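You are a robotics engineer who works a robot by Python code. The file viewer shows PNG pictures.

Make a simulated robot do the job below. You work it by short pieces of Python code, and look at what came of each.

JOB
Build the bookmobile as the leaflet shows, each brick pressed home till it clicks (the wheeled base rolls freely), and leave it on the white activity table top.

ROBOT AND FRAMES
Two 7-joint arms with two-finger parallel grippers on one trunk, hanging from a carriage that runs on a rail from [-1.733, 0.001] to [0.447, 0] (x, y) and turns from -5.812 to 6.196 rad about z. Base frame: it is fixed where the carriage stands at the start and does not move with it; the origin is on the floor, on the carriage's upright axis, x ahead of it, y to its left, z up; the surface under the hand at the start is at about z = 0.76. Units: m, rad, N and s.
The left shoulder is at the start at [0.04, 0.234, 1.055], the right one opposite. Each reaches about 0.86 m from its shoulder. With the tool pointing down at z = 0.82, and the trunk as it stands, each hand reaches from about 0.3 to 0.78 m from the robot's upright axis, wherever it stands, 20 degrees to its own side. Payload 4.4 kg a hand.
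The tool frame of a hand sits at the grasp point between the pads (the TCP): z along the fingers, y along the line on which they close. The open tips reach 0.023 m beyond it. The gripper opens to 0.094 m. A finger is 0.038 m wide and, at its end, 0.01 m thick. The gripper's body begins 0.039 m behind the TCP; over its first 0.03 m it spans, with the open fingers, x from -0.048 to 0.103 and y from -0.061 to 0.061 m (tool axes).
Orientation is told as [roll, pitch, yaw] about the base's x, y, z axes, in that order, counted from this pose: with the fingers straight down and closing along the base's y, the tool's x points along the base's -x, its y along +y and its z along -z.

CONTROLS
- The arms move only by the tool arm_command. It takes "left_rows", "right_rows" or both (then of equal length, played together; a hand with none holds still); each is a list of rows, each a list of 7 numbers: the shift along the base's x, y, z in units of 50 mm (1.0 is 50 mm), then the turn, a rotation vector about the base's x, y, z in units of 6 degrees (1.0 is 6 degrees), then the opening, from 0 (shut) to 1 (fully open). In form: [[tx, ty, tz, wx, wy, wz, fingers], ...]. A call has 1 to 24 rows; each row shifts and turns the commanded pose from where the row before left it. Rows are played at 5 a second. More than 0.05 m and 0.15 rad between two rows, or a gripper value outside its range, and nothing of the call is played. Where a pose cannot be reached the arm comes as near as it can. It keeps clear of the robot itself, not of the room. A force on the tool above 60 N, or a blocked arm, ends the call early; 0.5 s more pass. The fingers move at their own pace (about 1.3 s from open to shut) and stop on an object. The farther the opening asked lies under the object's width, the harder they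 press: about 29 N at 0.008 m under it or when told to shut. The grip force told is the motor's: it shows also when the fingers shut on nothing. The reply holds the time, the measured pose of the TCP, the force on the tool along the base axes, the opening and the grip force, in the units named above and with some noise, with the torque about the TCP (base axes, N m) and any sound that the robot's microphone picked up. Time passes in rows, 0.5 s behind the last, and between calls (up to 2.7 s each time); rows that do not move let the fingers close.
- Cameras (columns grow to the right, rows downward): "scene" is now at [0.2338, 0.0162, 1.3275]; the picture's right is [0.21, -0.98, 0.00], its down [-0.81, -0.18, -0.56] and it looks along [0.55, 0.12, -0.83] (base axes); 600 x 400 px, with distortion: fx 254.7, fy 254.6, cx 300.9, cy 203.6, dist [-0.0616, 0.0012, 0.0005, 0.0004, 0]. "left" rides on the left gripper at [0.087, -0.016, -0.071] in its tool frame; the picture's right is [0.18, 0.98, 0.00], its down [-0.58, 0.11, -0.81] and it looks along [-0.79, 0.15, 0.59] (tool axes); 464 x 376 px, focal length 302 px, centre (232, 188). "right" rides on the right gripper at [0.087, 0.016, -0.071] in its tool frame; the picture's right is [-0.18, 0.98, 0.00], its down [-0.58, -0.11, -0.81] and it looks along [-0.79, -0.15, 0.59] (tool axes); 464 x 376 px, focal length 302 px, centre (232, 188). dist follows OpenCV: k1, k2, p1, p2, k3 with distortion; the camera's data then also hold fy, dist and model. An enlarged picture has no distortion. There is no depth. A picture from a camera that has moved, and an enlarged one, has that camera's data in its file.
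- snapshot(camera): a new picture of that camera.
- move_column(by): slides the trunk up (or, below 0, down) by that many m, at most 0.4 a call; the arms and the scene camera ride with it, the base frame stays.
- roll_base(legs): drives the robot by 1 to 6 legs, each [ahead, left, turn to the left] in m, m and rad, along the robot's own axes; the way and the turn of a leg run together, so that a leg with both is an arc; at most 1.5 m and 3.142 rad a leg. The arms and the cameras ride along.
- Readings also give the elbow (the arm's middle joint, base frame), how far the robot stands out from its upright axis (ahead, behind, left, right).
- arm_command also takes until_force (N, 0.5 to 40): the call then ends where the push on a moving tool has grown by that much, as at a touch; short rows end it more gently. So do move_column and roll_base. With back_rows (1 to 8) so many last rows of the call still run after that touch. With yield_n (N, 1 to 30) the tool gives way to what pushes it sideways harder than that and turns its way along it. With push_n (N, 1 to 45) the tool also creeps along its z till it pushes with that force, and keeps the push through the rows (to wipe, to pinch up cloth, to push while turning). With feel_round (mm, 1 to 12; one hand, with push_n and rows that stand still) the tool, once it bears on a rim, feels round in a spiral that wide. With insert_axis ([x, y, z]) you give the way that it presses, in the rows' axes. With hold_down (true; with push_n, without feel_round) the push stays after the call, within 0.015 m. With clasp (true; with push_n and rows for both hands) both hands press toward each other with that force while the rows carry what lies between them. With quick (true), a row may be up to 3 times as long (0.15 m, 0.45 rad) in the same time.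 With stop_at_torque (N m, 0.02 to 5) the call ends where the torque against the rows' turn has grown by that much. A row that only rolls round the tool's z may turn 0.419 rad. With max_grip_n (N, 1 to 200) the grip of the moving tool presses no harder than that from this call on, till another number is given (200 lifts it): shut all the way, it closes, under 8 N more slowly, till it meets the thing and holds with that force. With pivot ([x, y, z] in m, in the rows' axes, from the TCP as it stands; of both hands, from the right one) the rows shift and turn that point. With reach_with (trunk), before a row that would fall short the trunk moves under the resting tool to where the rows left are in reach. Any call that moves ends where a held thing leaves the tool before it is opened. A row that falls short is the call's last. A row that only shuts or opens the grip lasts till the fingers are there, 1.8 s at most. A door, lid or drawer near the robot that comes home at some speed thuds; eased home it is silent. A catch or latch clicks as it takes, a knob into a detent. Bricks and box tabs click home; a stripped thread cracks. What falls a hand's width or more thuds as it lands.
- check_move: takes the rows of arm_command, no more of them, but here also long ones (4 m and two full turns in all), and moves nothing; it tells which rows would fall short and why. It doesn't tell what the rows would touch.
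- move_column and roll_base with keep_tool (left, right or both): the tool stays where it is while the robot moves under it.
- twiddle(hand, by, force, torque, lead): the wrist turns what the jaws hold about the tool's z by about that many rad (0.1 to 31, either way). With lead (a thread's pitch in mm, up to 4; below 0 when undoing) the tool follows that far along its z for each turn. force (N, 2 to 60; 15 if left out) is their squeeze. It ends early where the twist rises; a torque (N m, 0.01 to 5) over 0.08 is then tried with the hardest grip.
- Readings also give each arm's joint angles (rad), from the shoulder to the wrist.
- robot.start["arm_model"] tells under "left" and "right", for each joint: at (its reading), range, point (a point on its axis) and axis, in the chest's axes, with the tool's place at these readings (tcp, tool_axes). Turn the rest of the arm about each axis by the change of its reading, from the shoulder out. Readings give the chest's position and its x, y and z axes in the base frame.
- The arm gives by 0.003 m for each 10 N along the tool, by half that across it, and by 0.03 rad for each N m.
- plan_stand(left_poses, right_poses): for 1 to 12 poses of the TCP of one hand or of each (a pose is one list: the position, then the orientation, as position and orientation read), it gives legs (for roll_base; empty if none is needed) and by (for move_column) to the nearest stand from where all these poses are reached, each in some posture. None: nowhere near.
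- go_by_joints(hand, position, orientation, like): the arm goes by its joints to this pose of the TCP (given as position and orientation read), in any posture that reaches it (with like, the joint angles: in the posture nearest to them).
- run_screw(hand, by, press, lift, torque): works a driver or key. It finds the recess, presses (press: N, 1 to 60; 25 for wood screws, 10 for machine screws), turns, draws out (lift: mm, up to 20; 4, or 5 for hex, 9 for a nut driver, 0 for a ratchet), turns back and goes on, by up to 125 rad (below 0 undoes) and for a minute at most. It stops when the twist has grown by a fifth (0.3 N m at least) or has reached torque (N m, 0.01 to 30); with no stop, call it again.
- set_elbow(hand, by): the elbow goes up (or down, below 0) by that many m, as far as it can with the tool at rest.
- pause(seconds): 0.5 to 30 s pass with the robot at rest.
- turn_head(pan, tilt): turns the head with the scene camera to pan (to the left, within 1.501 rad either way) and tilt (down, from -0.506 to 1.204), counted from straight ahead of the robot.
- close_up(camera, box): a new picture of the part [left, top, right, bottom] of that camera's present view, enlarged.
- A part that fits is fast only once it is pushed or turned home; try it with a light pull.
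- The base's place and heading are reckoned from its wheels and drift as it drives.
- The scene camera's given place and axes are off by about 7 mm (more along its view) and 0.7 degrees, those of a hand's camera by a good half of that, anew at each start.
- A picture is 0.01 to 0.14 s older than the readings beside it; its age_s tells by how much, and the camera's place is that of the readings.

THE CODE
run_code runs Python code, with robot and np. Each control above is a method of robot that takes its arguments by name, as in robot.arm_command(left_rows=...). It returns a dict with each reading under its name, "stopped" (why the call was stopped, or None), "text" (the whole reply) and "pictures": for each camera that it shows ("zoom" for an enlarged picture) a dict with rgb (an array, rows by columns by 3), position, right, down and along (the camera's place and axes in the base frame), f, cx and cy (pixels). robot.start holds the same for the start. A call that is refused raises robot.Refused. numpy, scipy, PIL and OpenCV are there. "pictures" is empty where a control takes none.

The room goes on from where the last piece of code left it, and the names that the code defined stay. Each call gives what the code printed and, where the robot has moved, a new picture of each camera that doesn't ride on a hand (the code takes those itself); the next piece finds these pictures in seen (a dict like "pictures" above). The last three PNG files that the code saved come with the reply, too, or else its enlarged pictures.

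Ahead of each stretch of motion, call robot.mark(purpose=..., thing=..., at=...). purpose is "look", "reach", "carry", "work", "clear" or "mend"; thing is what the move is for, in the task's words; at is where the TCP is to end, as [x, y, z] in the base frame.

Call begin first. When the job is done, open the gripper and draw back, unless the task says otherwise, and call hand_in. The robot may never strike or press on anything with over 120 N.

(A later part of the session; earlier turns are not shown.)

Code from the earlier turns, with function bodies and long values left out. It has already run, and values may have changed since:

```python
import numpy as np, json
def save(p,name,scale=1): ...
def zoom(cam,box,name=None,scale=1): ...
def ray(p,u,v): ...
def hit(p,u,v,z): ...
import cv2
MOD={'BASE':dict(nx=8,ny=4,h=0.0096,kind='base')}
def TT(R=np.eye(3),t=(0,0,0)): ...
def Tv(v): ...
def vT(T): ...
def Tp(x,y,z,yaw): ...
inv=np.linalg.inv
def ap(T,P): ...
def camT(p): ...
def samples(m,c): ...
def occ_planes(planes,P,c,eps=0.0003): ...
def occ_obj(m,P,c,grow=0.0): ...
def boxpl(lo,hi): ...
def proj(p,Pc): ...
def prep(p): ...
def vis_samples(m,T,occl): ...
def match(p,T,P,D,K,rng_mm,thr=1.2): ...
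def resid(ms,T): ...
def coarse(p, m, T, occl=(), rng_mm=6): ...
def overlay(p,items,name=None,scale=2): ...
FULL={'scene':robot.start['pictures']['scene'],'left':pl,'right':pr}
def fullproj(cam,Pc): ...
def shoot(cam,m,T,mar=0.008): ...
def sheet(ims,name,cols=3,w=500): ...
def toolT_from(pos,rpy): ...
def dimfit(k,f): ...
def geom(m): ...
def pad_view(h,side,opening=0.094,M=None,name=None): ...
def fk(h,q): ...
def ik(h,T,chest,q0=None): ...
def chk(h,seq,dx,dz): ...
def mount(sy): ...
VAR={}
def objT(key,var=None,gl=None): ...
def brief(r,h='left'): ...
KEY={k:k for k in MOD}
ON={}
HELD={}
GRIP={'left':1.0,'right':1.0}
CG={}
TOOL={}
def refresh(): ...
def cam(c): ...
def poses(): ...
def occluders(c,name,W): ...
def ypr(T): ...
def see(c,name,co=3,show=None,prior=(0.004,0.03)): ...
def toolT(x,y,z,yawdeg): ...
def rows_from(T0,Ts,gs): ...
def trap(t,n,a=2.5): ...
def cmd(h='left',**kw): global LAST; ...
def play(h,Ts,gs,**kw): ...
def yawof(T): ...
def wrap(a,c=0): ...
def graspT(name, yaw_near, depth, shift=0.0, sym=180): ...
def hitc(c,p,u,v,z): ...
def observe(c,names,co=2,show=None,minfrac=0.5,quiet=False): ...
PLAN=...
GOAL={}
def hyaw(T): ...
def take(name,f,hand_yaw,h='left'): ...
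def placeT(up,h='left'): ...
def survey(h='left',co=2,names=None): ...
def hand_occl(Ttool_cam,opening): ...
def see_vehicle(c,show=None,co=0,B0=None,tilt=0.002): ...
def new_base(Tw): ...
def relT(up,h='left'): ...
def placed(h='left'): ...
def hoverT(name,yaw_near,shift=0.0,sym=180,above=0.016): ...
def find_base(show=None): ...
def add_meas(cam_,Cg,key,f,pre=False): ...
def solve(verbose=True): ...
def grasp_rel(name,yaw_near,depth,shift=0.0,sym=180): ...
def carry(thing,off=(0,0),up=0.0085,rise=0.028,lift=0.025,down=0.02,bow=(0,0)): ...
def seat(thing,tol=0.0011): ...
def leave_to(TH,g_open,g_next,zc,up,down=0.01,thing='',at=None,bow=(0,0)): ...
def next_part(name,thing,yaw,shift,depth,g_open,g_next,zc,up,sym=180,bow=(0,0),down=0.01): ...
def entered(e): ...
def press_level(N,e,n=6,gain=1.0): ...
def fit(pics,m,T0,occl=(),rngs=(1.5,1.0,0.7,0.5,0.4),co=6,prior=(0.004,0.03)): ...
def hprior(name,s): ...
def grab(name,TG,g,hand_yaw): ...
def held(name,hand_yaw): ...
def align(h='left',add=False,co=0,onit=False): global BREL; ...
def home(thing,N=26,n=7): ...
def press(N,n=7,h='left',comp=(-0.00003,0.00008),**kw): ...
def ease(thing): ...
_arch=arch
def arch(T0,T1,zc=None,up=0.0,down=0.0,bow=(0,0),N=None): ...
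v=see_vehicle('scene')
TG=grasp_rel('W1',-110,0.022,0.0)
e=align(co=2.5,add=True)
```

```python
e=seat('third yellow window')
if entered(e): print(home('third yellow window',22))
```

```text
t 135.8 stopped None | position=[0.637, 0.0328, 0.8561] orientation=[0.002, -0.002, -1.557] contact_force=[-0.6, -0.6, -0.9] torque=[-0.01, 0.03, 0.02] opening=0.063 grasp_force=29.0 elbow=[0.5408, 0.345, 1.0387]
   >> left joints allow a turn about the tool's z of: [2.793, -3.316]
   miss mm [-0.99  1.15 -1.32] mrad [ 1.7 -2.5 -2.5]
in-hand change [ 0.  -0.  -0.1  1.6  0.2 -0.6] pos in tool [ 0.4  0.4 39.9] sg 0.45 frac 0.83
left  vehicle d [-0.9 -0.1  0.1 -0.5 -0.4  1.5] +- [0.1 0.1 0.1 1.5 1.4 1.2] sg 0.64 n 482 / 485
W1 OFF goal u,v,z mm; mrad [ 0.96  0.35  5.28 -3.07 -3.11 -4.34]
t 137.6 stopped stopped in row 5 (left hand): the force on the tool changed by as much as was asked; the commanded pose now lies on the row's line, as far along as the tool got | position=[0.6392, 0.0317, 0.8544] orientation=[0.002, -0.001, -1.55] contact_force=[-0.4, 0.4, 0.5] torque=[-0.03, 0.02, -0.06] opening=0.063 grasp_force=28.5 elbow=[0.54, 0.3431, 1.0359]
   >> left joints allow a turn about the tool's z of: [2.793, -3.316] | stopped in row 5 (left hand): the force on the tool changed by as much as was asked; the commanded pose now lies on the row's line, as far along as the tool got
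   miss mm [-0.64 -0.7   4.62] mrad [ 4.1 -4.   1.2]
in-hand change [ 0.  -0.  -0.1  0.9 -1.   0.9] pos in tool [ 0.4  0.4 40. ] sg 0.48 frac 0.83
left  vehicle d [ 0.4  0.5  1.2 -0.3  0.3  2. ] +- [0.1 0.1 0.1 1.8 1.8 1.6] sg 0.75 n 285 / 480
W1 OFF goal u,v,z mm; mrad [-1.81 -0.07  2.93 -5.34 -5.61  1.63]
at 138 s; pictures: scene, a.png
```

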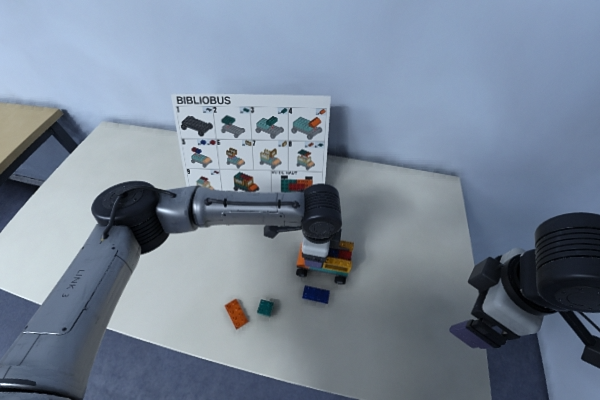

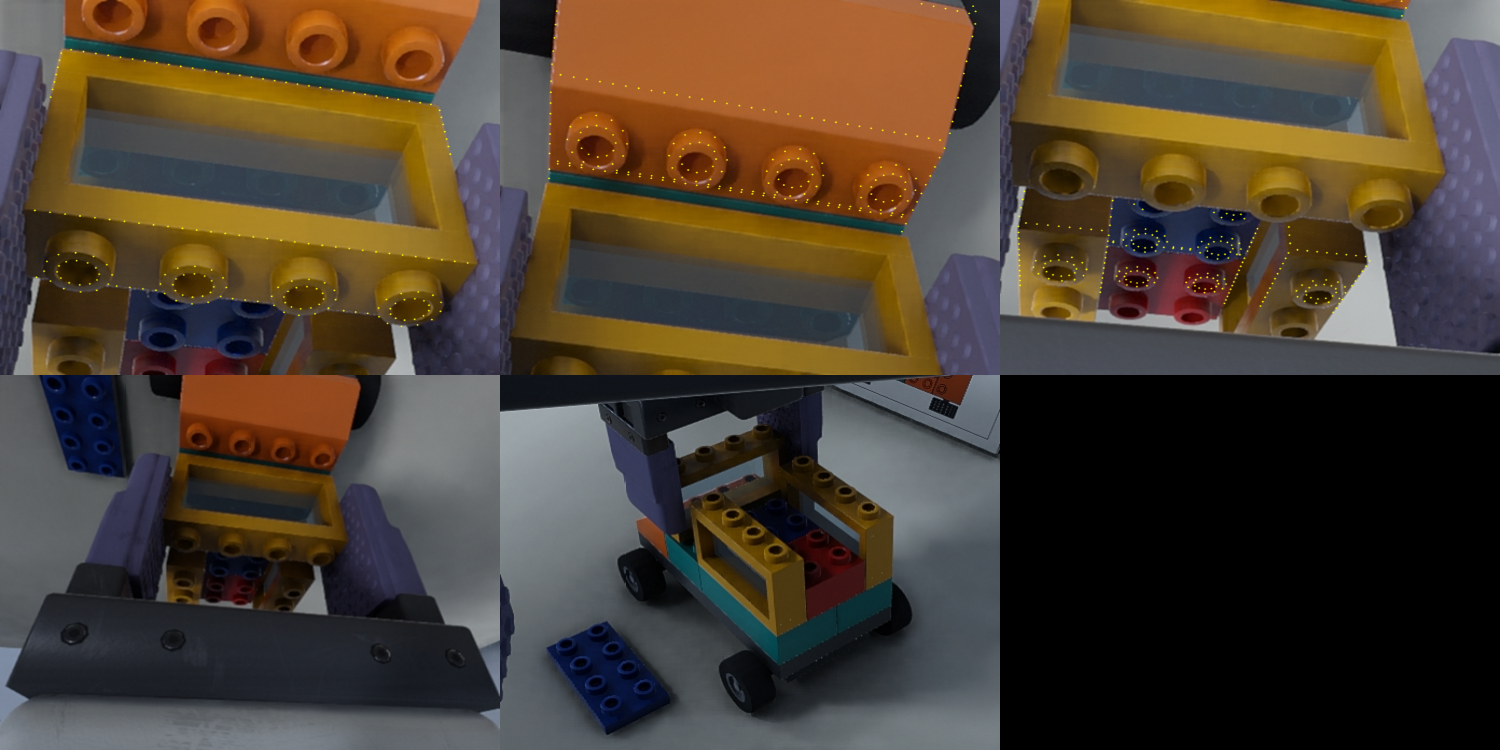

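```python
def see_vehicle(c,show=None,co=0,B0=None,tilt=0.002):
    W=poses();Ci=inv(cam(c));parts={'BASE':np.eye(4),**ON}
    if B0 is not None:
        for k,G in parts.items(): W[k]=B0@G
    T=Ci@W['BASE'];PP=[];DD=[];KK=[];Hh,Ww=FULL[c]['rgb'].shape[:2]
    for k,G in parts.items():
        P,D,K=vis_samples(MOD[k],T@G,occluders(c,k,W));PP.append(ap(G,P));DD.append(D@G[:3,:3].T);KK.append(K)
    P,D,K=np.vstack(PP),np.vstack(DD),np.concatenate(KK)
    if len(P)<40: return None
    uv=fullproj(c,ap(T,P));v=((uv>1)&(uv<[Ww-1,Hh-1])).all(1);P,D,K,uv=P[v],D[v],K[v],uv[v]
    if len(P)<40: return None
    lo=np.maximum(uv.min(0)-6,0);hi=np.minimum(uv.max(0)+6,[Ww,Hh]);n=np.ceil((hi-lo)/(np.array([Ww,Hh])/2.4)).astype(int);pics=[]
    for i in range(n[0]):
        for j in range(n[1]):
            a=lo+(hi-lo)*[i,j]/n;b=lo+(hi-lo)*[i+1,j+1]/n
            if ((uv>a)&(uv<b)).all(1).sum()<8: continue
            cc=(a+b)/2;hw=np.maximum((b-a)/2+3,np.array([Ww,Hh])/12.);cc=np.clip(cc,hw,np.array([Ww,Hh])-hw)
            pics.append(zoom(c,[float(x) for x in np.r_[cc-hw,cc+hw].round()]))
    Ts=T.copy();pw=1/np.array([0.004,0.004,0.002,tilt,tilt,0.03]);best=None
    for du,dv in [(0,0)]+([(2,0),(-2,0),(0,2),(0,-2)] if c=='left' else []):
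        T=Ts@TT(t=(du*1e-3,dv*1e-3,0));bad=False
        for rg in ([co] if co else [])+[1.5,1.0,0.7,0.5,0.4]:
            ms=[x for x in (match(p,T,P,D,K,rg) for p in pics) if x is not None and len(x['P'])]
            if sum(len(x['P']) for x in ms)<30: bad=True;break
            for it in range(4):
                r=resid(ms,T);sg=max(0.15,1.48*np.median(abs(r)))
                J=np.stack([(resid(ms,T@Tv(np.eye(6)[i]*1e-6))-r)/1e-6 for i in range(6)],1)
                w=1/(1+(r/(2*sg))**2);Hm=(J*w[:,None]).T@J/sg**2;e=vT(inv(Ts)@T)
                T=T@Tv(-np.linalg.solve(Hm+np.diag(pw**2)*9,(J*w[:,None]).T@r/sg**2+9*pw**2*e))
        if bad: continue
        ww=np.concatenate([m['w'] for m in ms]);sc=(ww*np.exp(-(r/ww)**2/2)).sum()
        if best is None or sc>best[0]: best=(sc,T,Hm,sg,len(r))
    if best is None: return None
    sc,T,Hm,sg,nn=best
    if show is not None:
        for p in pics:
            im=overlay(p,[]);q=(proj(p,ap(T,P))+0.5)*2-0.5
            for (u,v) in q: cv2.circle(im,(int(u*8),int(v*8)),9,(255,255,0),-1,cv2.LINE_AA,3)
            show.append(im)
    f=dict(T=T,H=Hm,sg=sg,n=nn,W=cam(c)@T);f['d']=vT(inv(poses()['BASE'])@f['W'])
    print(f"{c:6s}vehicle d",(f['d']*1e3).round(1),'+-',(np.sqrt(np.diag(inv(Hm/9+np.diag(pw**2))))*1e3).round(1),'sg',round(sg,2),'n',nn,'/',len(P))
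    return f
e=align()
if entered(e): print(home('third yellow window',22))
```

```text
in-hand change [ 0.  -0.  -0.   0.4  0.5 -0.5] pos in tool [ 0.4  0.4 40. ] sg 0.46 frac 0.83
left  vehicle d [-1.3  0.5  1.6 -0.8 -0.7  0.5] +- [0.1 0.1 0.1 1.5 1.4 1.2] sg 0.62 n 483 / 480
W1 OFF goal u,v,z mm; mrad [-0.09 -0.11  2.56 -4.21 -5.01  2.69]
t 139.2 stopped None | position=[0.6382, 0.0322, 0.8501] orientation=[-0.002, -0.001, -1.55] contact_force=[-3.9, 0.6, 21.3] torque=[0.11, 0.27, -0.05] opening=0.063 grasp_force=28.9 elbow=[0.5419, 0.3434, 1.033]
   >> left joints allow a turn about the tool's z of: [2.793, -3.491] | heard: click
in-hand change [-0.1 -0.   0.  -0.5  2.2 -1.5] pos in tool [ 0.3  0.3 40. ] sg 0.44 frac 0.8
left  vehicle d [-2.4  0.4 -0.2 -0.6 -0.   3.1] +- [0.1 0.1 0.1 1.3 1.  0.9] sg 0.61 n 621 / 473
W1 OFF goal u,v,z mm; mrad [-0.14 -0.14 -0.42  2.95 -2.08 -0.34]
t 139.8 stopped None | position=[0.6381, 0.032, 0.8502] orientation=[-0.002, 0.001, -1.55] contact_force=[0.3, 0.1, -0.2] torque=[0.03, 0.07, -0.08] opening=0.063 grasp_force=28.6 elbow=[0.5398, 0.3419, 1.0298]
   >> left joints allow a turn about the tool's z of: [2.793, -3.316]
in-hand change [ 0.  -0.   0.  -0.2  0.5 -0.1] pos in tool [ 0.3  0.3 40. ] sg 0.46 frac 0.79
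left  vehicle d [-2.5  0.3 -0.2 -0.5 -0.2  3.5] +- [0.1 0.1 0.1 1.3 1.  1. ] sg 0.61 n 614 / 469
W1 OFF goal u,v,z mm; mrad [-0.14 -0.12 -0.4   2.98 -3.43 -0.01]
True
at 140 s; pictures: scene, a.png
```

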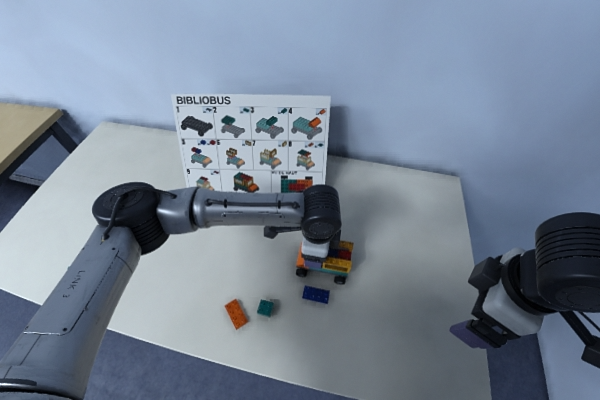

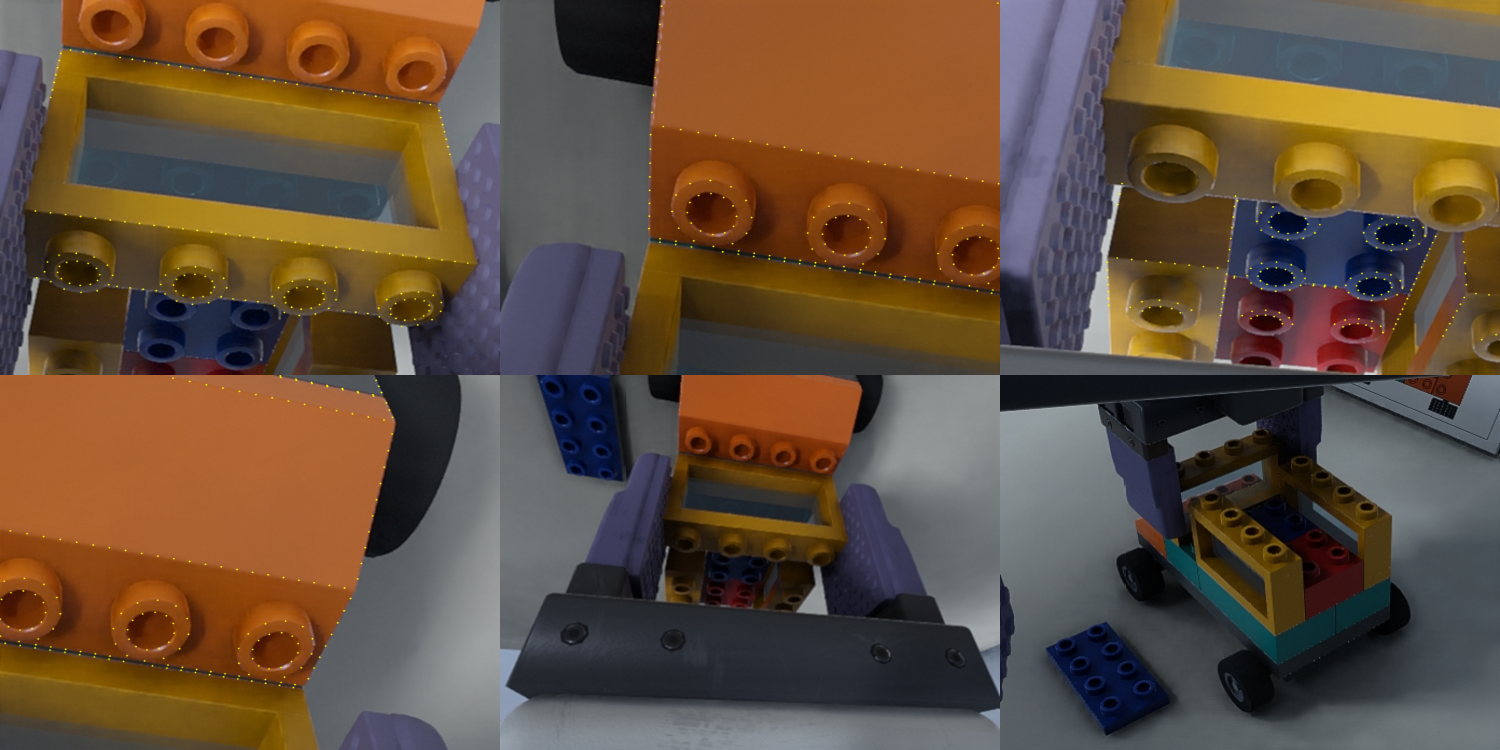

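```python
next_part('P44','teal 4x4 plate',-70,0.0,0.005,0.83,0.83,0.892,0.028,sym=90,down=0.004)
v=see_vehicle('scene')
if v and v['sg']<0.4 and v['n']>900: add_meas('scene',CG['scene'],KEY['BASE'],v)
E=solve(False)
z=zoom('scene',[285,225,365,290],'c.png')
TG=grasp_rel('P44',-70,0.0042,0.0,90)
r=play('left',arch(TOOL['left'],TG,N=4),GRIP['left'])
sh=[];f=see('left','P44',3,sh,prior=(0.01,0.05));Th=inv(TOOL['left'])@f['W'];print(Th.round(4),f['sg'],f['frac']);sheet(sh+[np.asarray(FULL['left']['rgb']).astype(np.uint8)],'b.png',2)
```

```text
pre-check scene [0.  2.3 1.9 5.5 0.4 6.9] 0.93 0.17
t 140.8 stopped None | position=[0.638, 0.0319, 0.8504] orientation=[0.0, -0.006, -1.551] contact_force=[0.0, -0.1, -1.0] torque=[-0.03, 0.0, -0.02] opening=0.0779 grasp_force=0.0 elbow=[0.538, 0.3409, 1.0316]
   >> left joints allow a turn about the tool's z of: [2.793, -3.316]
22 every row is in reach
t 145.6 stopped None | position=[0.4537, 0.6399, 0.8118] orientation=[-0.004, -0.007, -1.214] contact_force=[-0.9, 0.0, -0.4] torque=[0.03, 0.0, -0.01] opening=0.0779 grasp_force=0.1 elbow=[0.1751, 0.6095, 1.1433]
   >> left joints allow a turn about the tool's z of: [1.745, -4.189]
   miss mm [-0.25  0.8   1.04] mrad [-7.5  0.1  6. ]
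left P44 d [ 0.7 -1.5  0.3  1.4 -1.8 -0.3] sg 0.24 n 529 0.99 
right vehicle d [ 0.1 -0.3 -1.9  1.5  2.3  2.6] +- [0.2 0.1 0.1 0.9 0.9 0.7] sg 0.44 n 1384 / 1402
scene vehicle d [-0.6  0.5  0.   1.6  2.7 -0.3] +- [0.  0.1 0.2 0.9 0.9 0.6] sg 0.37 n 1642 / 1669
P44 seen d [ 0.4 -0.9  0.2  1.3 -1.8 -0. ] sg 0.25 frac 0.99
t 146.7 stopped None | position=[0.452, 0.6366, 0.7858] orientation=[-0.001, 0.003, -1.226] contact_force=[0.7, 0.6, 0.2] torque=[0.01, 0.0, 0.03] opening=0.0779 grasp_force=0.1 elbow=[0.1904, 0.6093, 1.1362]
   >> left joints allow a turn about the tool's z of: [1.745, -4.189]
   miss mm [ 0.65  0.32 -0.49] mrad [ 1.6  4.  -2.9]
[[-1.      0.0052  0.0039  0.0002]
 [ 0.0052  1.     -0.0036 -0.0001]
 [-0.0039 -0.0036 -1.      0.0251]
 [ 0.      0.      0.      1.    ]] 0.33910902267021276 0.9981132075471698
at 147 s; pictures: scene, c.png, a.png, b.png
```

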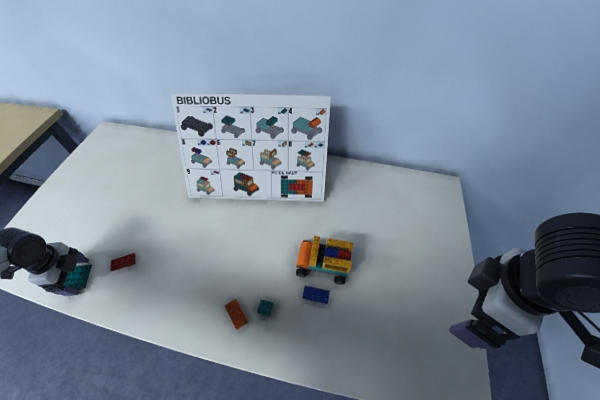

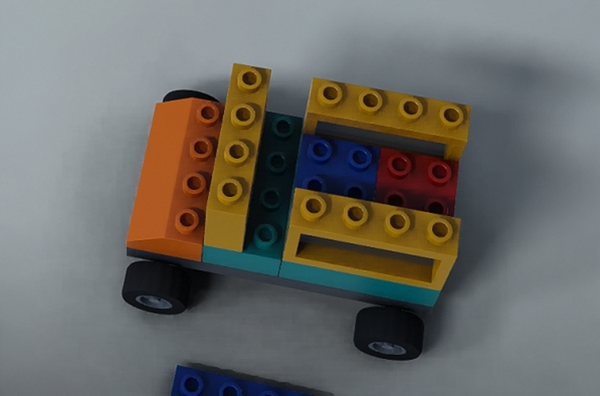

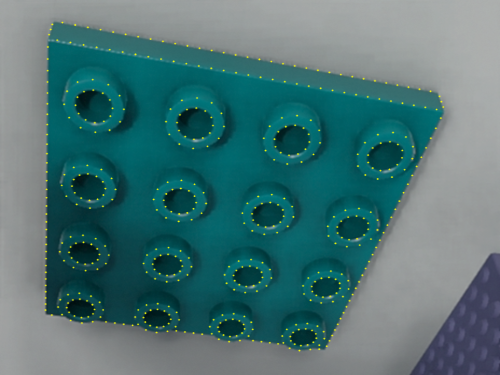

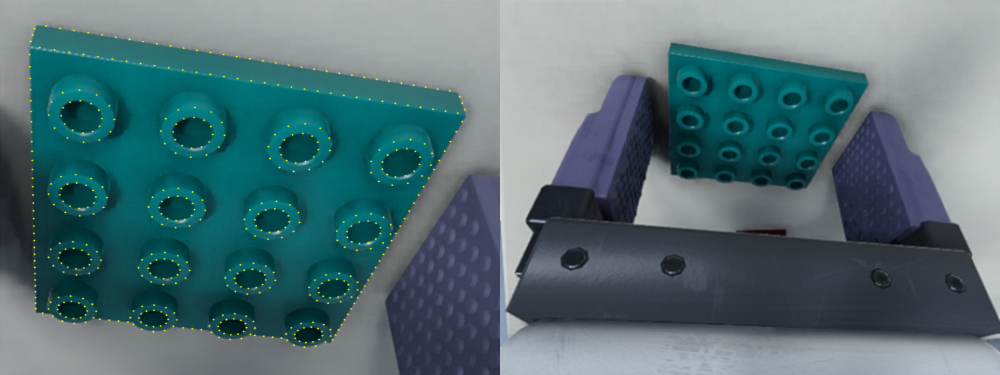

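```python
r=cmd(left_rows=[[0,0,0,0,0,0,0.5]]);refresh();held('P44',-90)
r=carry('teal 4x4 plate',rise=0.016,lift=0.015,down=0.003)
e=align(co=2.5,add=True)
```

```text
t 147.7 stopped None | position=[0.4519, 0.6366, 0.7858] orientation=[-0.001, 0.003, -1.226] contact_force=[-1.0, 1.1, 0.5] torque=[0.02, 0.01, 0.02] opening=0.0627 grasp_force=29.4 elbow=[0.1904, 0.6093, 1.1362]
   >> left joints allow a turn about the tool's z of: [1.745, -4.189]
held: d [ 0.1 -0.  -0.2 -0.4 -2.1 -1.8] sg 0.32 frac 0.92 in tool [ 0.   0.3 25. ] z axis [ 0.005 -0.003 -1.   ]
23 every row is in reach
t 152.7 stopped None | position=[0.6394, -0.0241, 0.8833] orientation=[0.0, 0.003, -1.548] contact_force=[-0.4, -0.5, -0.6] torque=[0.0, 0.0, 0.0] opening=0.0627 grasp_force=29.3 elbow=[0.5551, 0.2914, 1.0424]
   >> left joints allow a turn about the tool's z of: [2.793, -3.316]
   miss mm [-0.25 -0.22 -0.16] mrad [ 0.  -3.6  4.7]
in-hand change [-0.1 -0.1  0.1 -0.7  0.4  0.3] pos in tool [ 0.1  0.2 24.9] sg 0.36 frac 0.91
left  vehicle d [-0.7  0.5  0.3 -0.1 -2.8 -1.5] +- [0.1 0.1 0.1 1.6 1.4 1.7] sg 0.78 n 223 / 237
P44 OFF goal u,v,z mm; mrad [ 0.78 -0.33  8.23 -2.78  2.48  6.37]
at 153 s; pictures: scene, b.png, a.png
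```

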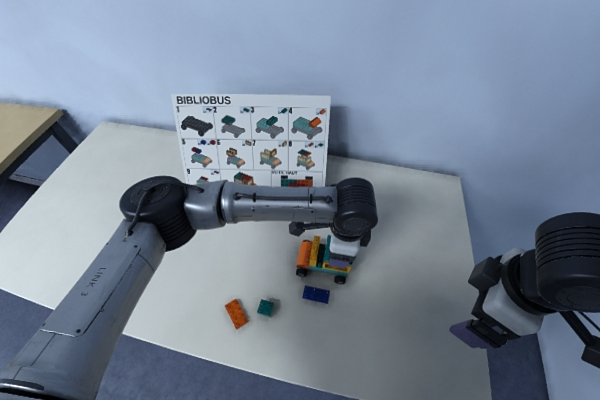

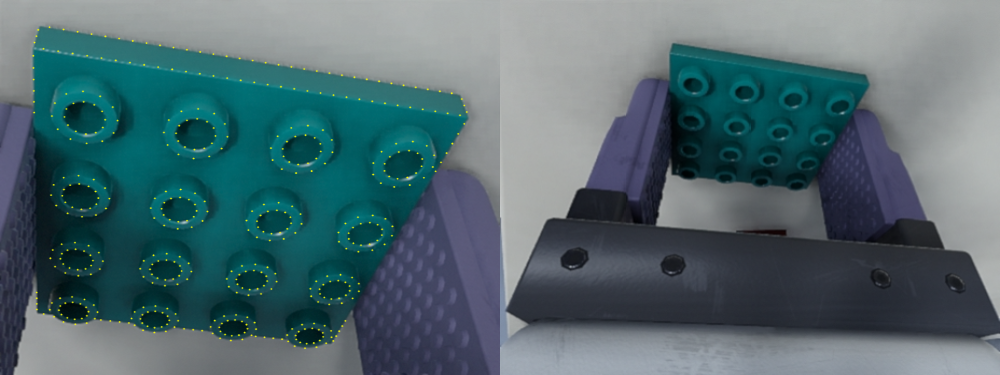

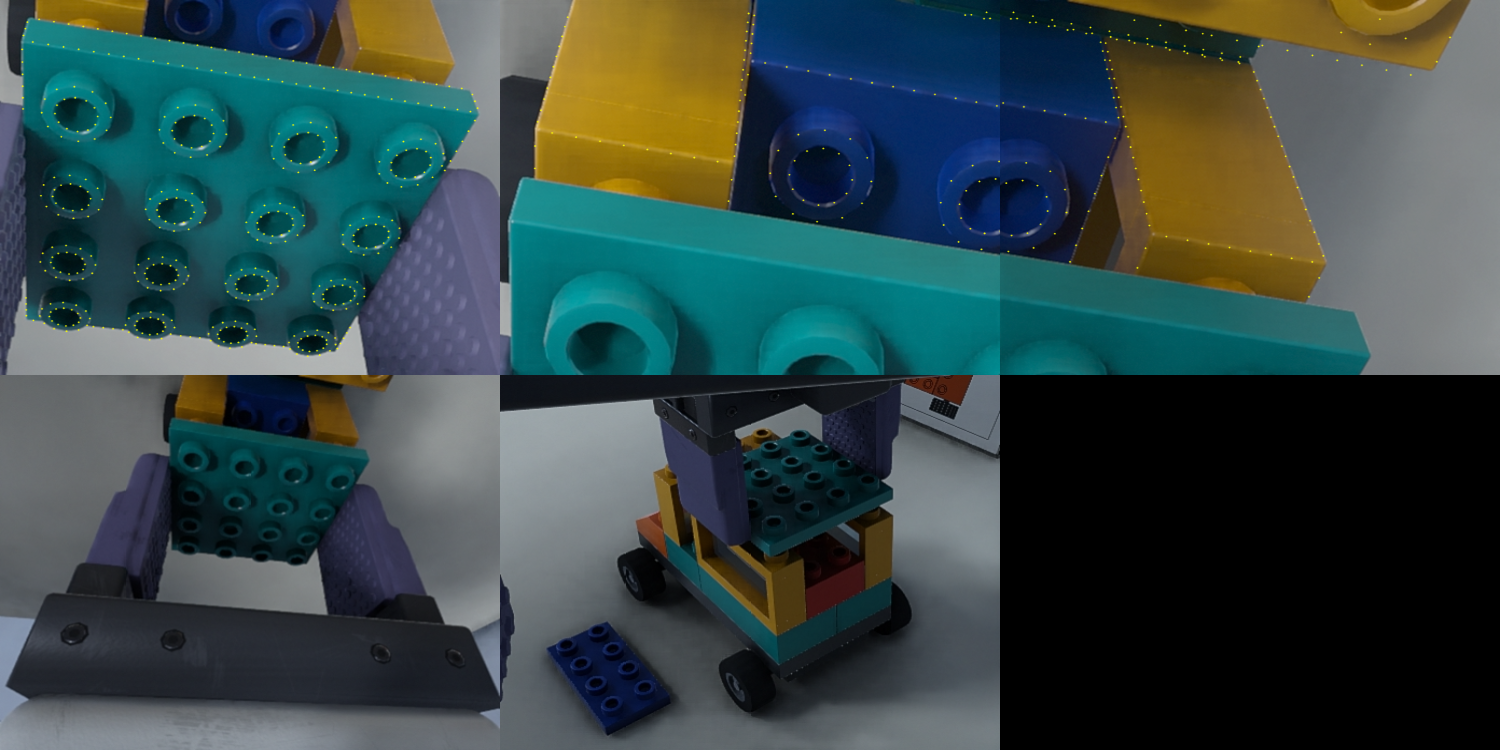

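```python
e=seat('teal 4x4 plate')
if entered(e): print(home('teal 4x4 plate',27))
```

```text
t 153.4 stopped None | position=[0.6397, -0.0241, 0.8799] orientation=[-0.001, 0.013, -1.559] contact_force=[0.3, -0.2, -0.9] torque=[0.01, -0.03, 0.02] opening=0.0627 grasp_force=29.6 elbow=[0.5542, 0.2918, 1.0454]
   >> left joints allow a turn about the tool's z of: [2.793, -3.316]
   miss mm [ 1.45  0.13 -0.39] mrad [ 5.4  0.6 -2.5]
in-hand change [-0.   0.   0.  -0.4  0.3 -0. ] pos in tool [ 0.2  0.2 24.9] sg 0.34 frac 0.9
left  vehicle d [-1.2 -0.5 -0.7 -0.3  0.1  5. ] +- [0.1 0.1 0.2 1.7 1.6 2.4] sg 1.19 n 255 / 261
P44 OFF goal u,v,z mm; mrad [ 0.62 -0.24  6.73  1.03 -8.54 -9.02]
Traceback (most recent call last):
  File "code57", line 2, in <module>
    e=seat('teal 4x4 plate')
  File "code30", line 3, in seat
    r=play('left',arch(TOOL['left'],relT(0.0062),N=2),GRIP['left']);e=align()
                                                                      ~~~~~^^
  File "code39", line 42, in align
    assert v['sg']<0.95 and f['sg']<1.1
           ^^^^^^^^^^^^^^^^^^^^^^^^^^^^
AssertionError
at 153 s; pictures: scene, a.png
```

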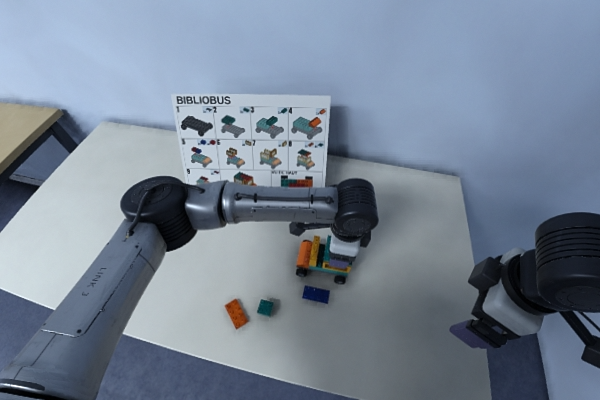

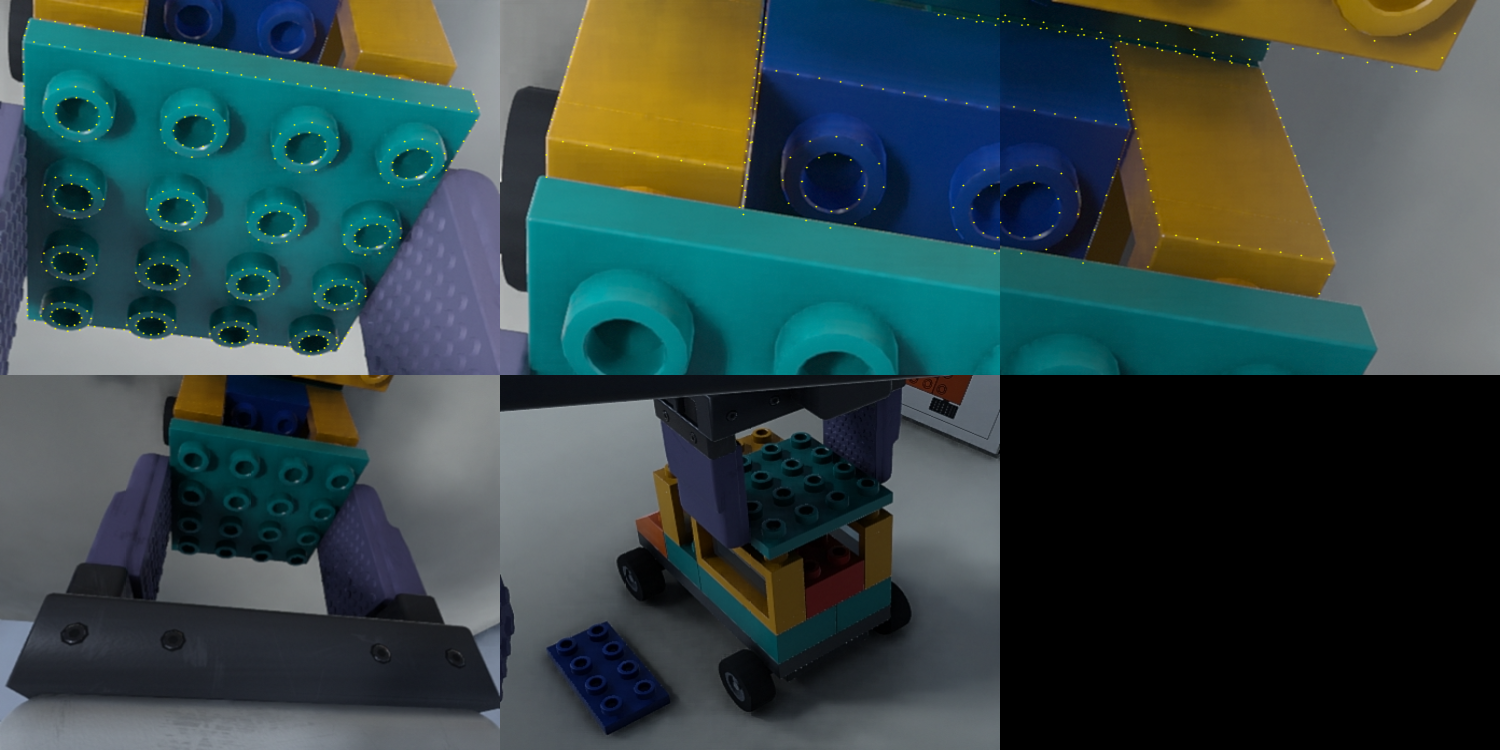

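```python
for k in ('W1','W2','W3'): ON[k]=TT(t=(0,0,-0.00035))@GOAL[k]
GOAL['P44']=TT(t=(0,0,-0.00035))@GOAL['P44']
PLAN['PO']=(0.016,0,0.0576-0.00035,90);PLAN['PR']=(0,0,0.064-0.00035,0)
def align(h='left',add=False,co=0,onit=False):
    global BREL
    sh=[];name,Th=HELD[h];B0=None
    if onit:
        Tw=TOOL[h]@Th;B=poses()['BASE'];B0=B.copy();B0[:2,3]+=Tw[:2,3]-(B@GOAL[name])[:2,3];old=VAR[KEY['BASE']].copy();VAR[KEY['BASE']][:2]=B0[:2,3]
    f=see(h,name,1.5,sh,prior=hprior(name,0.02 if onit else 0.004));Tn=inv(TOOL[h])@f['W'];HELD[h]=(name,Tn)
    if onit: VAR[KEY['BASE']][:]=old
    print('in-hand change',(vT(inv(Th)@Tn)*1e3).round(1),'pos in tool',(Tn[:3,3]*1e3).round(1),'sg',round(f['sg'],2),'frac',round(f['frac'],2))
    v=see_vehicle(h,sh,co,B0);BREL=v['W']
    if add and v['sg']<0.8: add_meas(h,CG[h],KEY['BASE'],v)
    Tv_=inv(BREL)@f['W'];G=GOAL[name];e=np.r_[Tv_[:3,3]-G[:3,3],vT(Tv_@inv(G))[3:]]
    print(name,'OFF goal u,v,z mm; mrad',(e*1e3).round(2))
    sheet(sh[:4]+[np.asarray(FULL['left']['rgb']).astype(np.uint8),np.asarray(zoom('right',[190,95,350,225])['rgb']).astype(np.uint8)[::-1,::-1]],'a.png')
    assert v['sg']<1.3 and f['sg']<1.1
    return e
def cross(c='right',name=None):
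    name=name or HELD['left'][0]
    v=see_vehicle(c);f=see(c,name,2,prior=(0.01,0.02));G=GOAL[name];Tv_=inv(v['W'])@f['W'];e=np.r_[Tv_[:3,3]-G[:3,3],vT(Tv_@inv(G))[3:]]
    print(c,'cross-check',name,(e*1e3).round(2),round(f['sg'],2),round(f['frac'],2));return e
e=align();e2=cross()
```

```text
in-hand change [ 0.  -0.  -0.  -0.1 -0.2 -0.2] pos in tool [ 0.1  0.2 24.9] sg 0.37 frac 0.91
left  vehicle d [-1.2 -0.5 -0.5 -0.1  0.5  6.1] +- [0.1 0.1 0.2 1.7 1.5 2.4] sg 1.23 n 258 / 261
P44 OFF goal u,v,z mm; mrad [  0.55  -0.21   6.84   0.95  -8.8  -10.31]
right vehicle d [-0.1 -0.2 -1.4  2.5  5.1 -1.5] +- [0.2 0.1 0.2 1.2 1.  0.8] sg 0.43 n 839 / 850
right cross-check P44 [  1.65  -0.91   5.85  -1.76 -13.25  -1.72] 0.34 0.7
at 153 s; pictures: a.png
```

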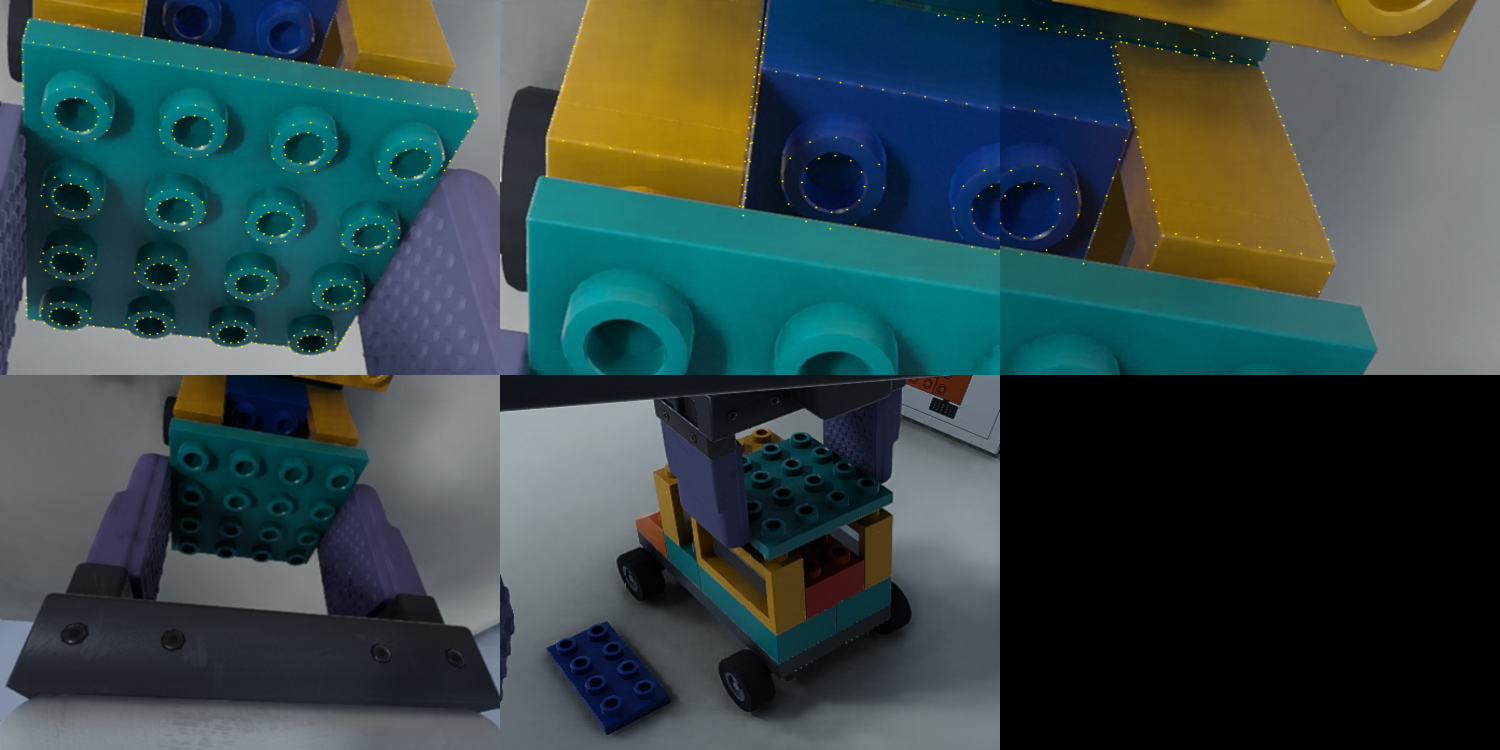

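```python
_vs=vis_samples;SKIPFIT=set()
def vis_samples(m,T,occl):
    P,D,K=_vs(m,T,occl)
    if any(m is MOD[k] for k in SKIPFIT): return P[:0],D[:0],K[:0]
    return P,D,K
SKIPFIT={'W1','T3'};e=align()
if max(abs(e[:2]))<0.0012 and abs(e[5])<0.008:
    robot.mark(purpose='work',thing='teal 4x4 plate',at=relT(0)[:3,3].tolist())
    r=play('left',[relT(u) for u in (0.0055,0.004,0.0025,0.001,-0.0005)],GRIP['left'],until_force=7);e=align()
    if entered(e): print(home('teal 4x4 plate',27))
```

```text
in-hand change [-0.   0.   0.   0.3  0.1  0.3] pos in tool [ 0.2  0.2 24.9] sg 0.33 frac 0.9
left  vehicle d [-1.2 -0.5 -0.4 -0.5 -1.2  3.6] +- [0.1 0.1 0.2 1.8 1.8 3. ] sg 0.8 n 221 / 227
P44 OFF goal u,v,z mm; mrad [ 0.66 -0.32  6.85  1.   -7.22 -7.46]
t 155.0 stopped stopped in row 5 (left hand): the force on the tool changed by as much as was asked; the commanded pose now lies on the row's line, as far along as the tool got | position=[0.6393, -0.0236, 0.8788] orientation=[-0.002, 0.006, -1.548] contact_force=[0.1, -0.3, -1.6] torque=[-0.01, 0.0, 0.02] opening=0.0627 grasp_force=28.7 elbow=[0.5552, 0.2896, 1.0381]
   >> left joints allow a turn about the tool's z of: [2.793, -3.316] | stopped in row 5 (left hand): the force on the tool changed by as much as was asked; the commanded pose now lies on the row's line, as far along as the tool got
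   miss mm [-1.5   0.91  4.28] mrad [1.  1.  2.6]
in-hand change [ 0.  -0.  -0.  -0.4 -0.1 -0.4] pos in tool [ 0.1  0.2 24.9] sg 0.33 frac 0.91
left  vehicle d [-0.2  1.2  0.4 -0.1 -2.5  6.7] +- [0.1 0.1 0.2 1.8 1.7 2.8] sg 0.69 n 207 / 212
P44 OFF goal u,v,z mm; mrad [ 0.07 -0.09  2.99  0.99  0.43 -0.97]
t 156.7 stopped None | position=[0.6382, -0.0232, 0.8742] orientation=[-0.002, 0.003, -1.549] contact_force=[-6.3, 0.3, 26.4] torque=[0.05, 0.16, 0.1] opening=0.0627 grasp_force=29.0 elbow=[0.5556, 0.2881, 1.037]
   >> left joints allow a turn about the tool's z of: [2.793, -3.316] | heard: click
in-hand change [ 0.  -0.  -0.   1.   0.2  0.3] pos in tool [ 0.1  0.2 24.9] sg 0.36 frac 0.91
left  vehicle d [-1.2  0.4  0.1  0.1 -3.1  5.8] +- [0.1 0.1 0.2 1.7 1.5 2.2] sg 0.55 n 201 / 209
P44 OFF goal u,v,z mm; mrad [ 0.02 -0.16 -0.2  -0.1   4.86  0.23]
t 157.5 stopped None | position=[0.6382, -0.0229, 0.8743] orientation=[-0.002, 0.003, -1.549] contact_force=[0.5, -0.1, -1.7] torque=[-0.03, -0.06, 0.05] opening=0.0627 grasp_force=29.2 elbow=[0.5556, 0.2881, 1.037]
   >> left joints allow a turn about the tool's z of: [2.793, -3.316]
in-hand change [ 0.   0.  -0.  -0.4 -0.4 -0.4] pos in tool [ 0.1  0.2 24.9] sg 0.36 frac 0.91
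left  vehicle d [-0.8  0.3  0.1  0.1 -2.4  5.5] +- [0.1 0.1 0.2 1.8 1.6 2.6] sg 0.69 n 204 / 209
P44 OFF goal u,v,z mm; mrad [-0.03 -0.16 -0.27 -0.23  4.79  0.12]
True
at 158 s; pictures: scene, a.png
```

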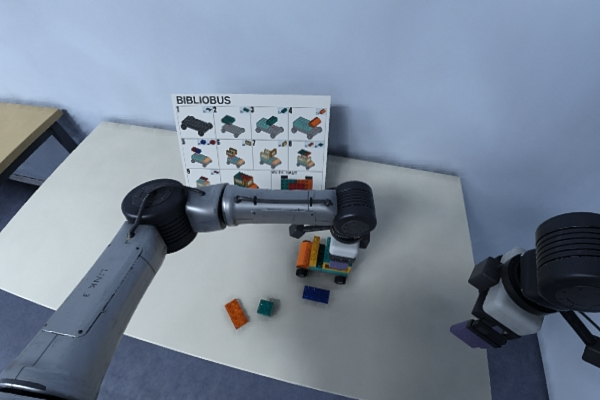

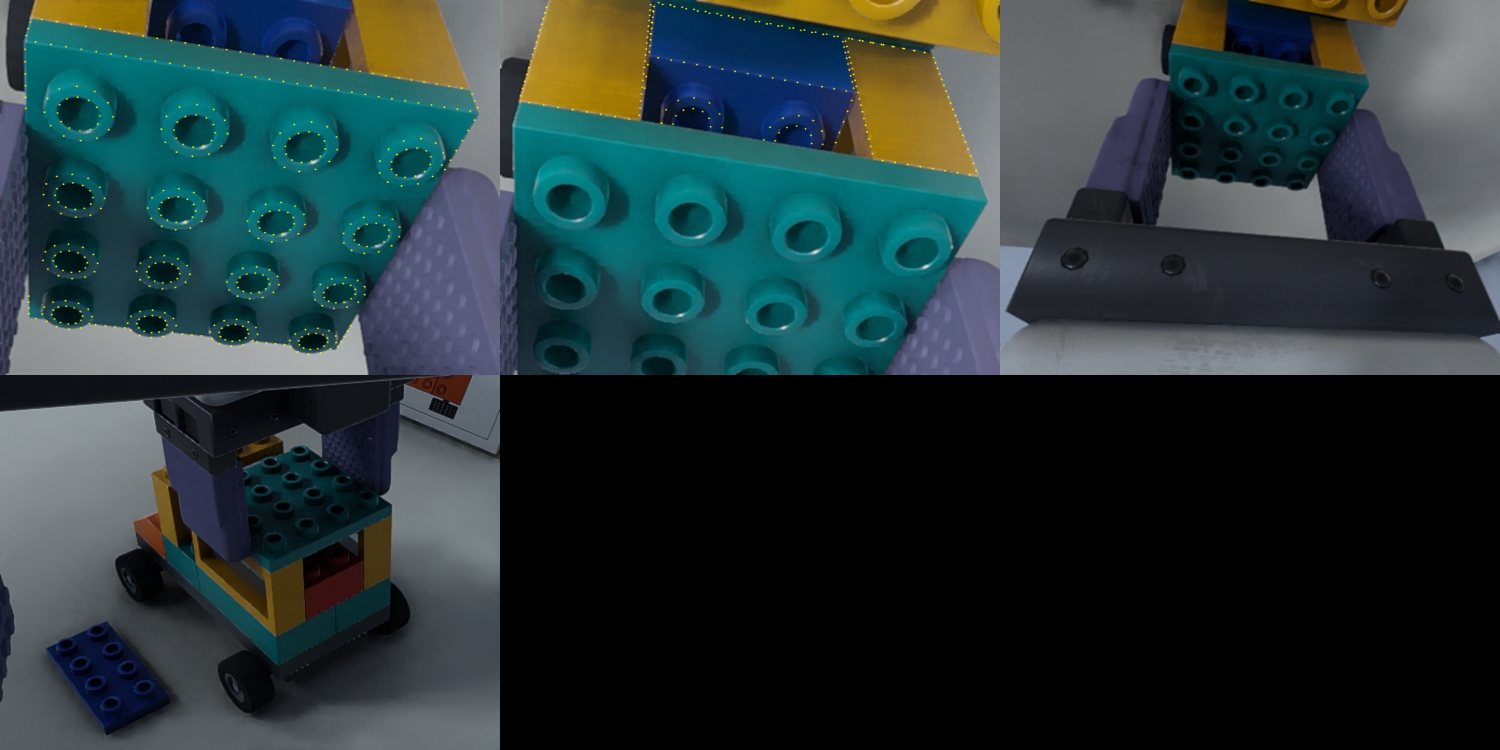

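```python
SKIPFIT=set()
next_part('PO','orange 2x4 plate',-44,0.008,0.0045,0.83,0.83,0.90,0.016,down=0.004)
v=see_vehicle('scene')
if v and v['sg']<0.45 and v['n']>900: add_meas('scene',CG['scene'],KEY['BASE'],v)
E=solve(False);cross('scene','W1');cross('scene','P44');cross('right','P44')
z=zoom('scene',[285,225,365,290],'c.png')
TG=grasp_rel('PO',-44,0.0045,0.008)
r=play('left',arch(TOOL['left'],TG,N=4),GRIP['left'])
sh=[];f=see('left','PO',3,sh,prior=(0.01,0.05));Th=inv(TOOL['left'])@f['W'];print(Th.round(4),f['sg'],f['frac']);sheet(sh+[np.asarray(FULL['left']['rgb']).astype(np.uint8)],'b.png',2)
```

```text
pre-check scene [-0.   0.1 -0.2 22.1  2.7 -0.2] 0.25 1.0
t 158.3 stopped None | position=[0.6381, -0.0228, 0.8745] orientation=[-0.002, 0.003, -1.551] contact_force=[0.1, 0.3, 1.4] torque=[0.0, 0.02, -0.01] opening=0.0779 grasp_force=0.1 elbow=[0.5556, 0.2881, 1.037]
   >> left joints allow a turn about the tool's z of: [2.793, -3.316]
13 every row is in reach
t 161.3 stopped None | position=[0.4646, 0.1941, 0.8104] orientation=[0.001, -0.001, -0.771] contact_force=[0.2, 0.1, -0.2] torque=[-0.03, 0.02, -0.01] opening=0.0779 grasp_force=0.1 elbow=[0.4078, 0.5128, 1.0006]
   >> left joints allow a turn about the tool's z of: [4.014, -2.618]
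   miss mm [-0.23 -0.32  0.3 ] mrad [ 3.  -0.7 -4.5]
left PO d [ 0.8  0.3 -0.8  0.8  1.  -0.1] sg 0.37 n 309 1.0 
right vehicle d [ 0.2  0.5 -1.3  2.8  3.2  5.8] +- [0.2 0.1 0.1 0.8 0.8 0.7] sg 0.46 n 1510 / 1540
scene vehicle d [-0.2  0.5  0.4  3.9  1.   1. ] +- [0.  0.1 0.2 0.7 0.8 0.5] sg 0.33 n 1650 / 1674
scene vehicle d [0.  0.1 0.5 3.7 0.9 0.3] +- [0.  0.1 0.2 0.7 0.8 0.5] sg 0.34 n 1652 / 1674
scene cross-check W1 [ 0.11 -0.02 -0.12 -1.57  1.9   5.4 ] 0.37 1.0
scene vehicle d [0.  0.1 0.5 3.8 0.9 0.3] +- [0.  0.1 0.2 0.7 0.8 0.5] sg 0.34 n 1649 / 1674
scene cross-check P44 [-0.21 -0.65 -1.25 -3.74  3.33 -2.17] 0.2 0.99
right vehicle d [ 0.2 -0.4 -1.2  2.6  3.1 -0.7] +- [0.2 0.1 0.1 0.8 0.8 0.7] sg 0.47 n 1521 / 1540
right cross-check P44 [ 1.   -0.61 -0.88 -4.7  -1.43 -0.72] 0.33 0.91
PO seen d [ 0.6  0.1 -0.6  1.3  0.1  0.3] sg 0.33 frac 0.99
t 162.6 stopped None | position=[0.4628, 0.1931, 0.7852] orientation=[0.003, 0.002, -0.765] contact_force=[-0.5, -0.8, 0.4] torque=[0.03, -0.03, 0.03] opening=0.0779 grasp_force=0.1 elbow=[0.4028, 0.5108, 0.9869]
   >> left joints allow a turn about the tool's z of: [4.014, -2.793]
   miss mm [-0.85 -0.89 -0.59] mrad [ 1.4 -0.6  1.5]
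[[ 0.0026 -1.     -0.0034 -0.0085]
 [-1.     -0.0026  0.0015  0.0008]
 [-0.0015  0.0034 -1.      0.0243]
 [ 0.      0.      0.      1.    ]] 0.38608136906901785 0.9934640522875817
at 163 s; pictures: scene, c.png, a.png, b.png
```

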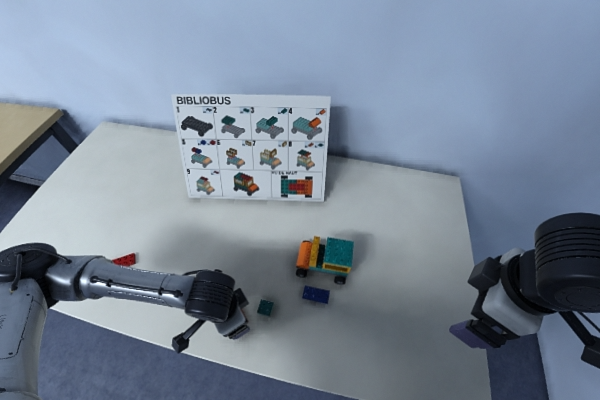

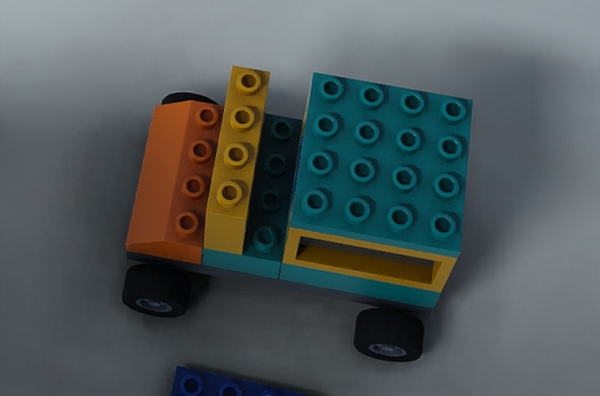

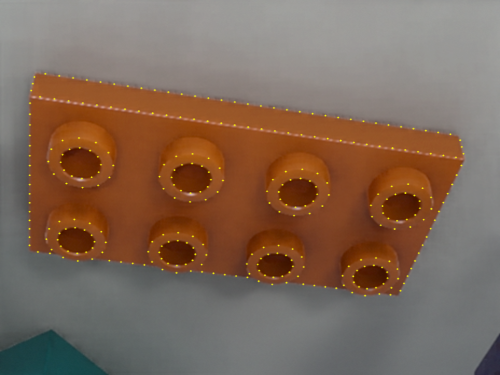

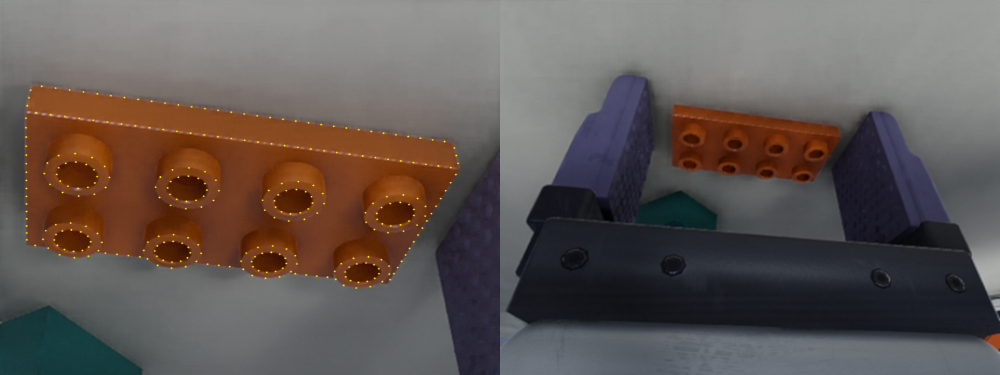

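```python
ON['P44']=TT(t=(0,0,-0.0002))@GOAL['P44']
r=cmd(left_rows=[[0,0,0,0,0,0,0.5]]);refresh();held('PO',-90)
r=carry('orange 2x4 plate',off=(0.002,0),rise=0.018,lift=0.03,down=0.004)
e=align(co=2.5,add=True)
```

```text
t 163.3 stopped None | position=[0.4627, 0.1931, 0.7852] orientation=[0.003, 0.002, -0.765] contact_force=[0.0, 0.6, -0.3] torque=[0.04, -0.03, -0.05] opening=0.0629 grasp_force=29.0 elbow=[0.4014, 0.5124, 0.9883]
   >> left joints allow a turn about the tool's z of: [4.014, -2.793]
held: d [ 1.5  1.  -0.8 -0.8  2.8  2.4] sg 0.32 frac 0.88 in tool [-9.   0.3 24.4] z axis [-0.    -0.002 -1.   ]
12 every row is in reach
t 166.1 stopped None | position=[0.6387, 0.0374, 0.883] orientation=[-0.006, 0.0, -1.548] contact_force=[-0.8, -1.1, 0.5] torque=[-0.03, -0.01, 0.0] opening=0.0627 grasp_force=29.7 elbow=[0.5389, 0.3477, 1.0382]
   >> left joints allow a turn about the tool's z of: [2.793, -3.316]
   miss mm [1.26 1.4  0.85] mrad [ 0.2  4.2 -2.2]
in-hand change [ 0.  -0.2  0.2  2.1 -3.4 -3.8] pos in tool [-8.8  0.3 24.2] sg 0.57 frac 0.88
left  vehicle d [ 0.2  0.3  0.6  0.8  2.4 -0.2] +- [0.1 0.1 0.  1.2 0.7 0.9] sg 0.42 n 666 / 639
PO OFF goal u,v,z mm; mrad [ 3.24 -1.39  8.97  6.79 -0.64 -5.73]
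at 166 s; pictures: scene, b.png, a.png
```

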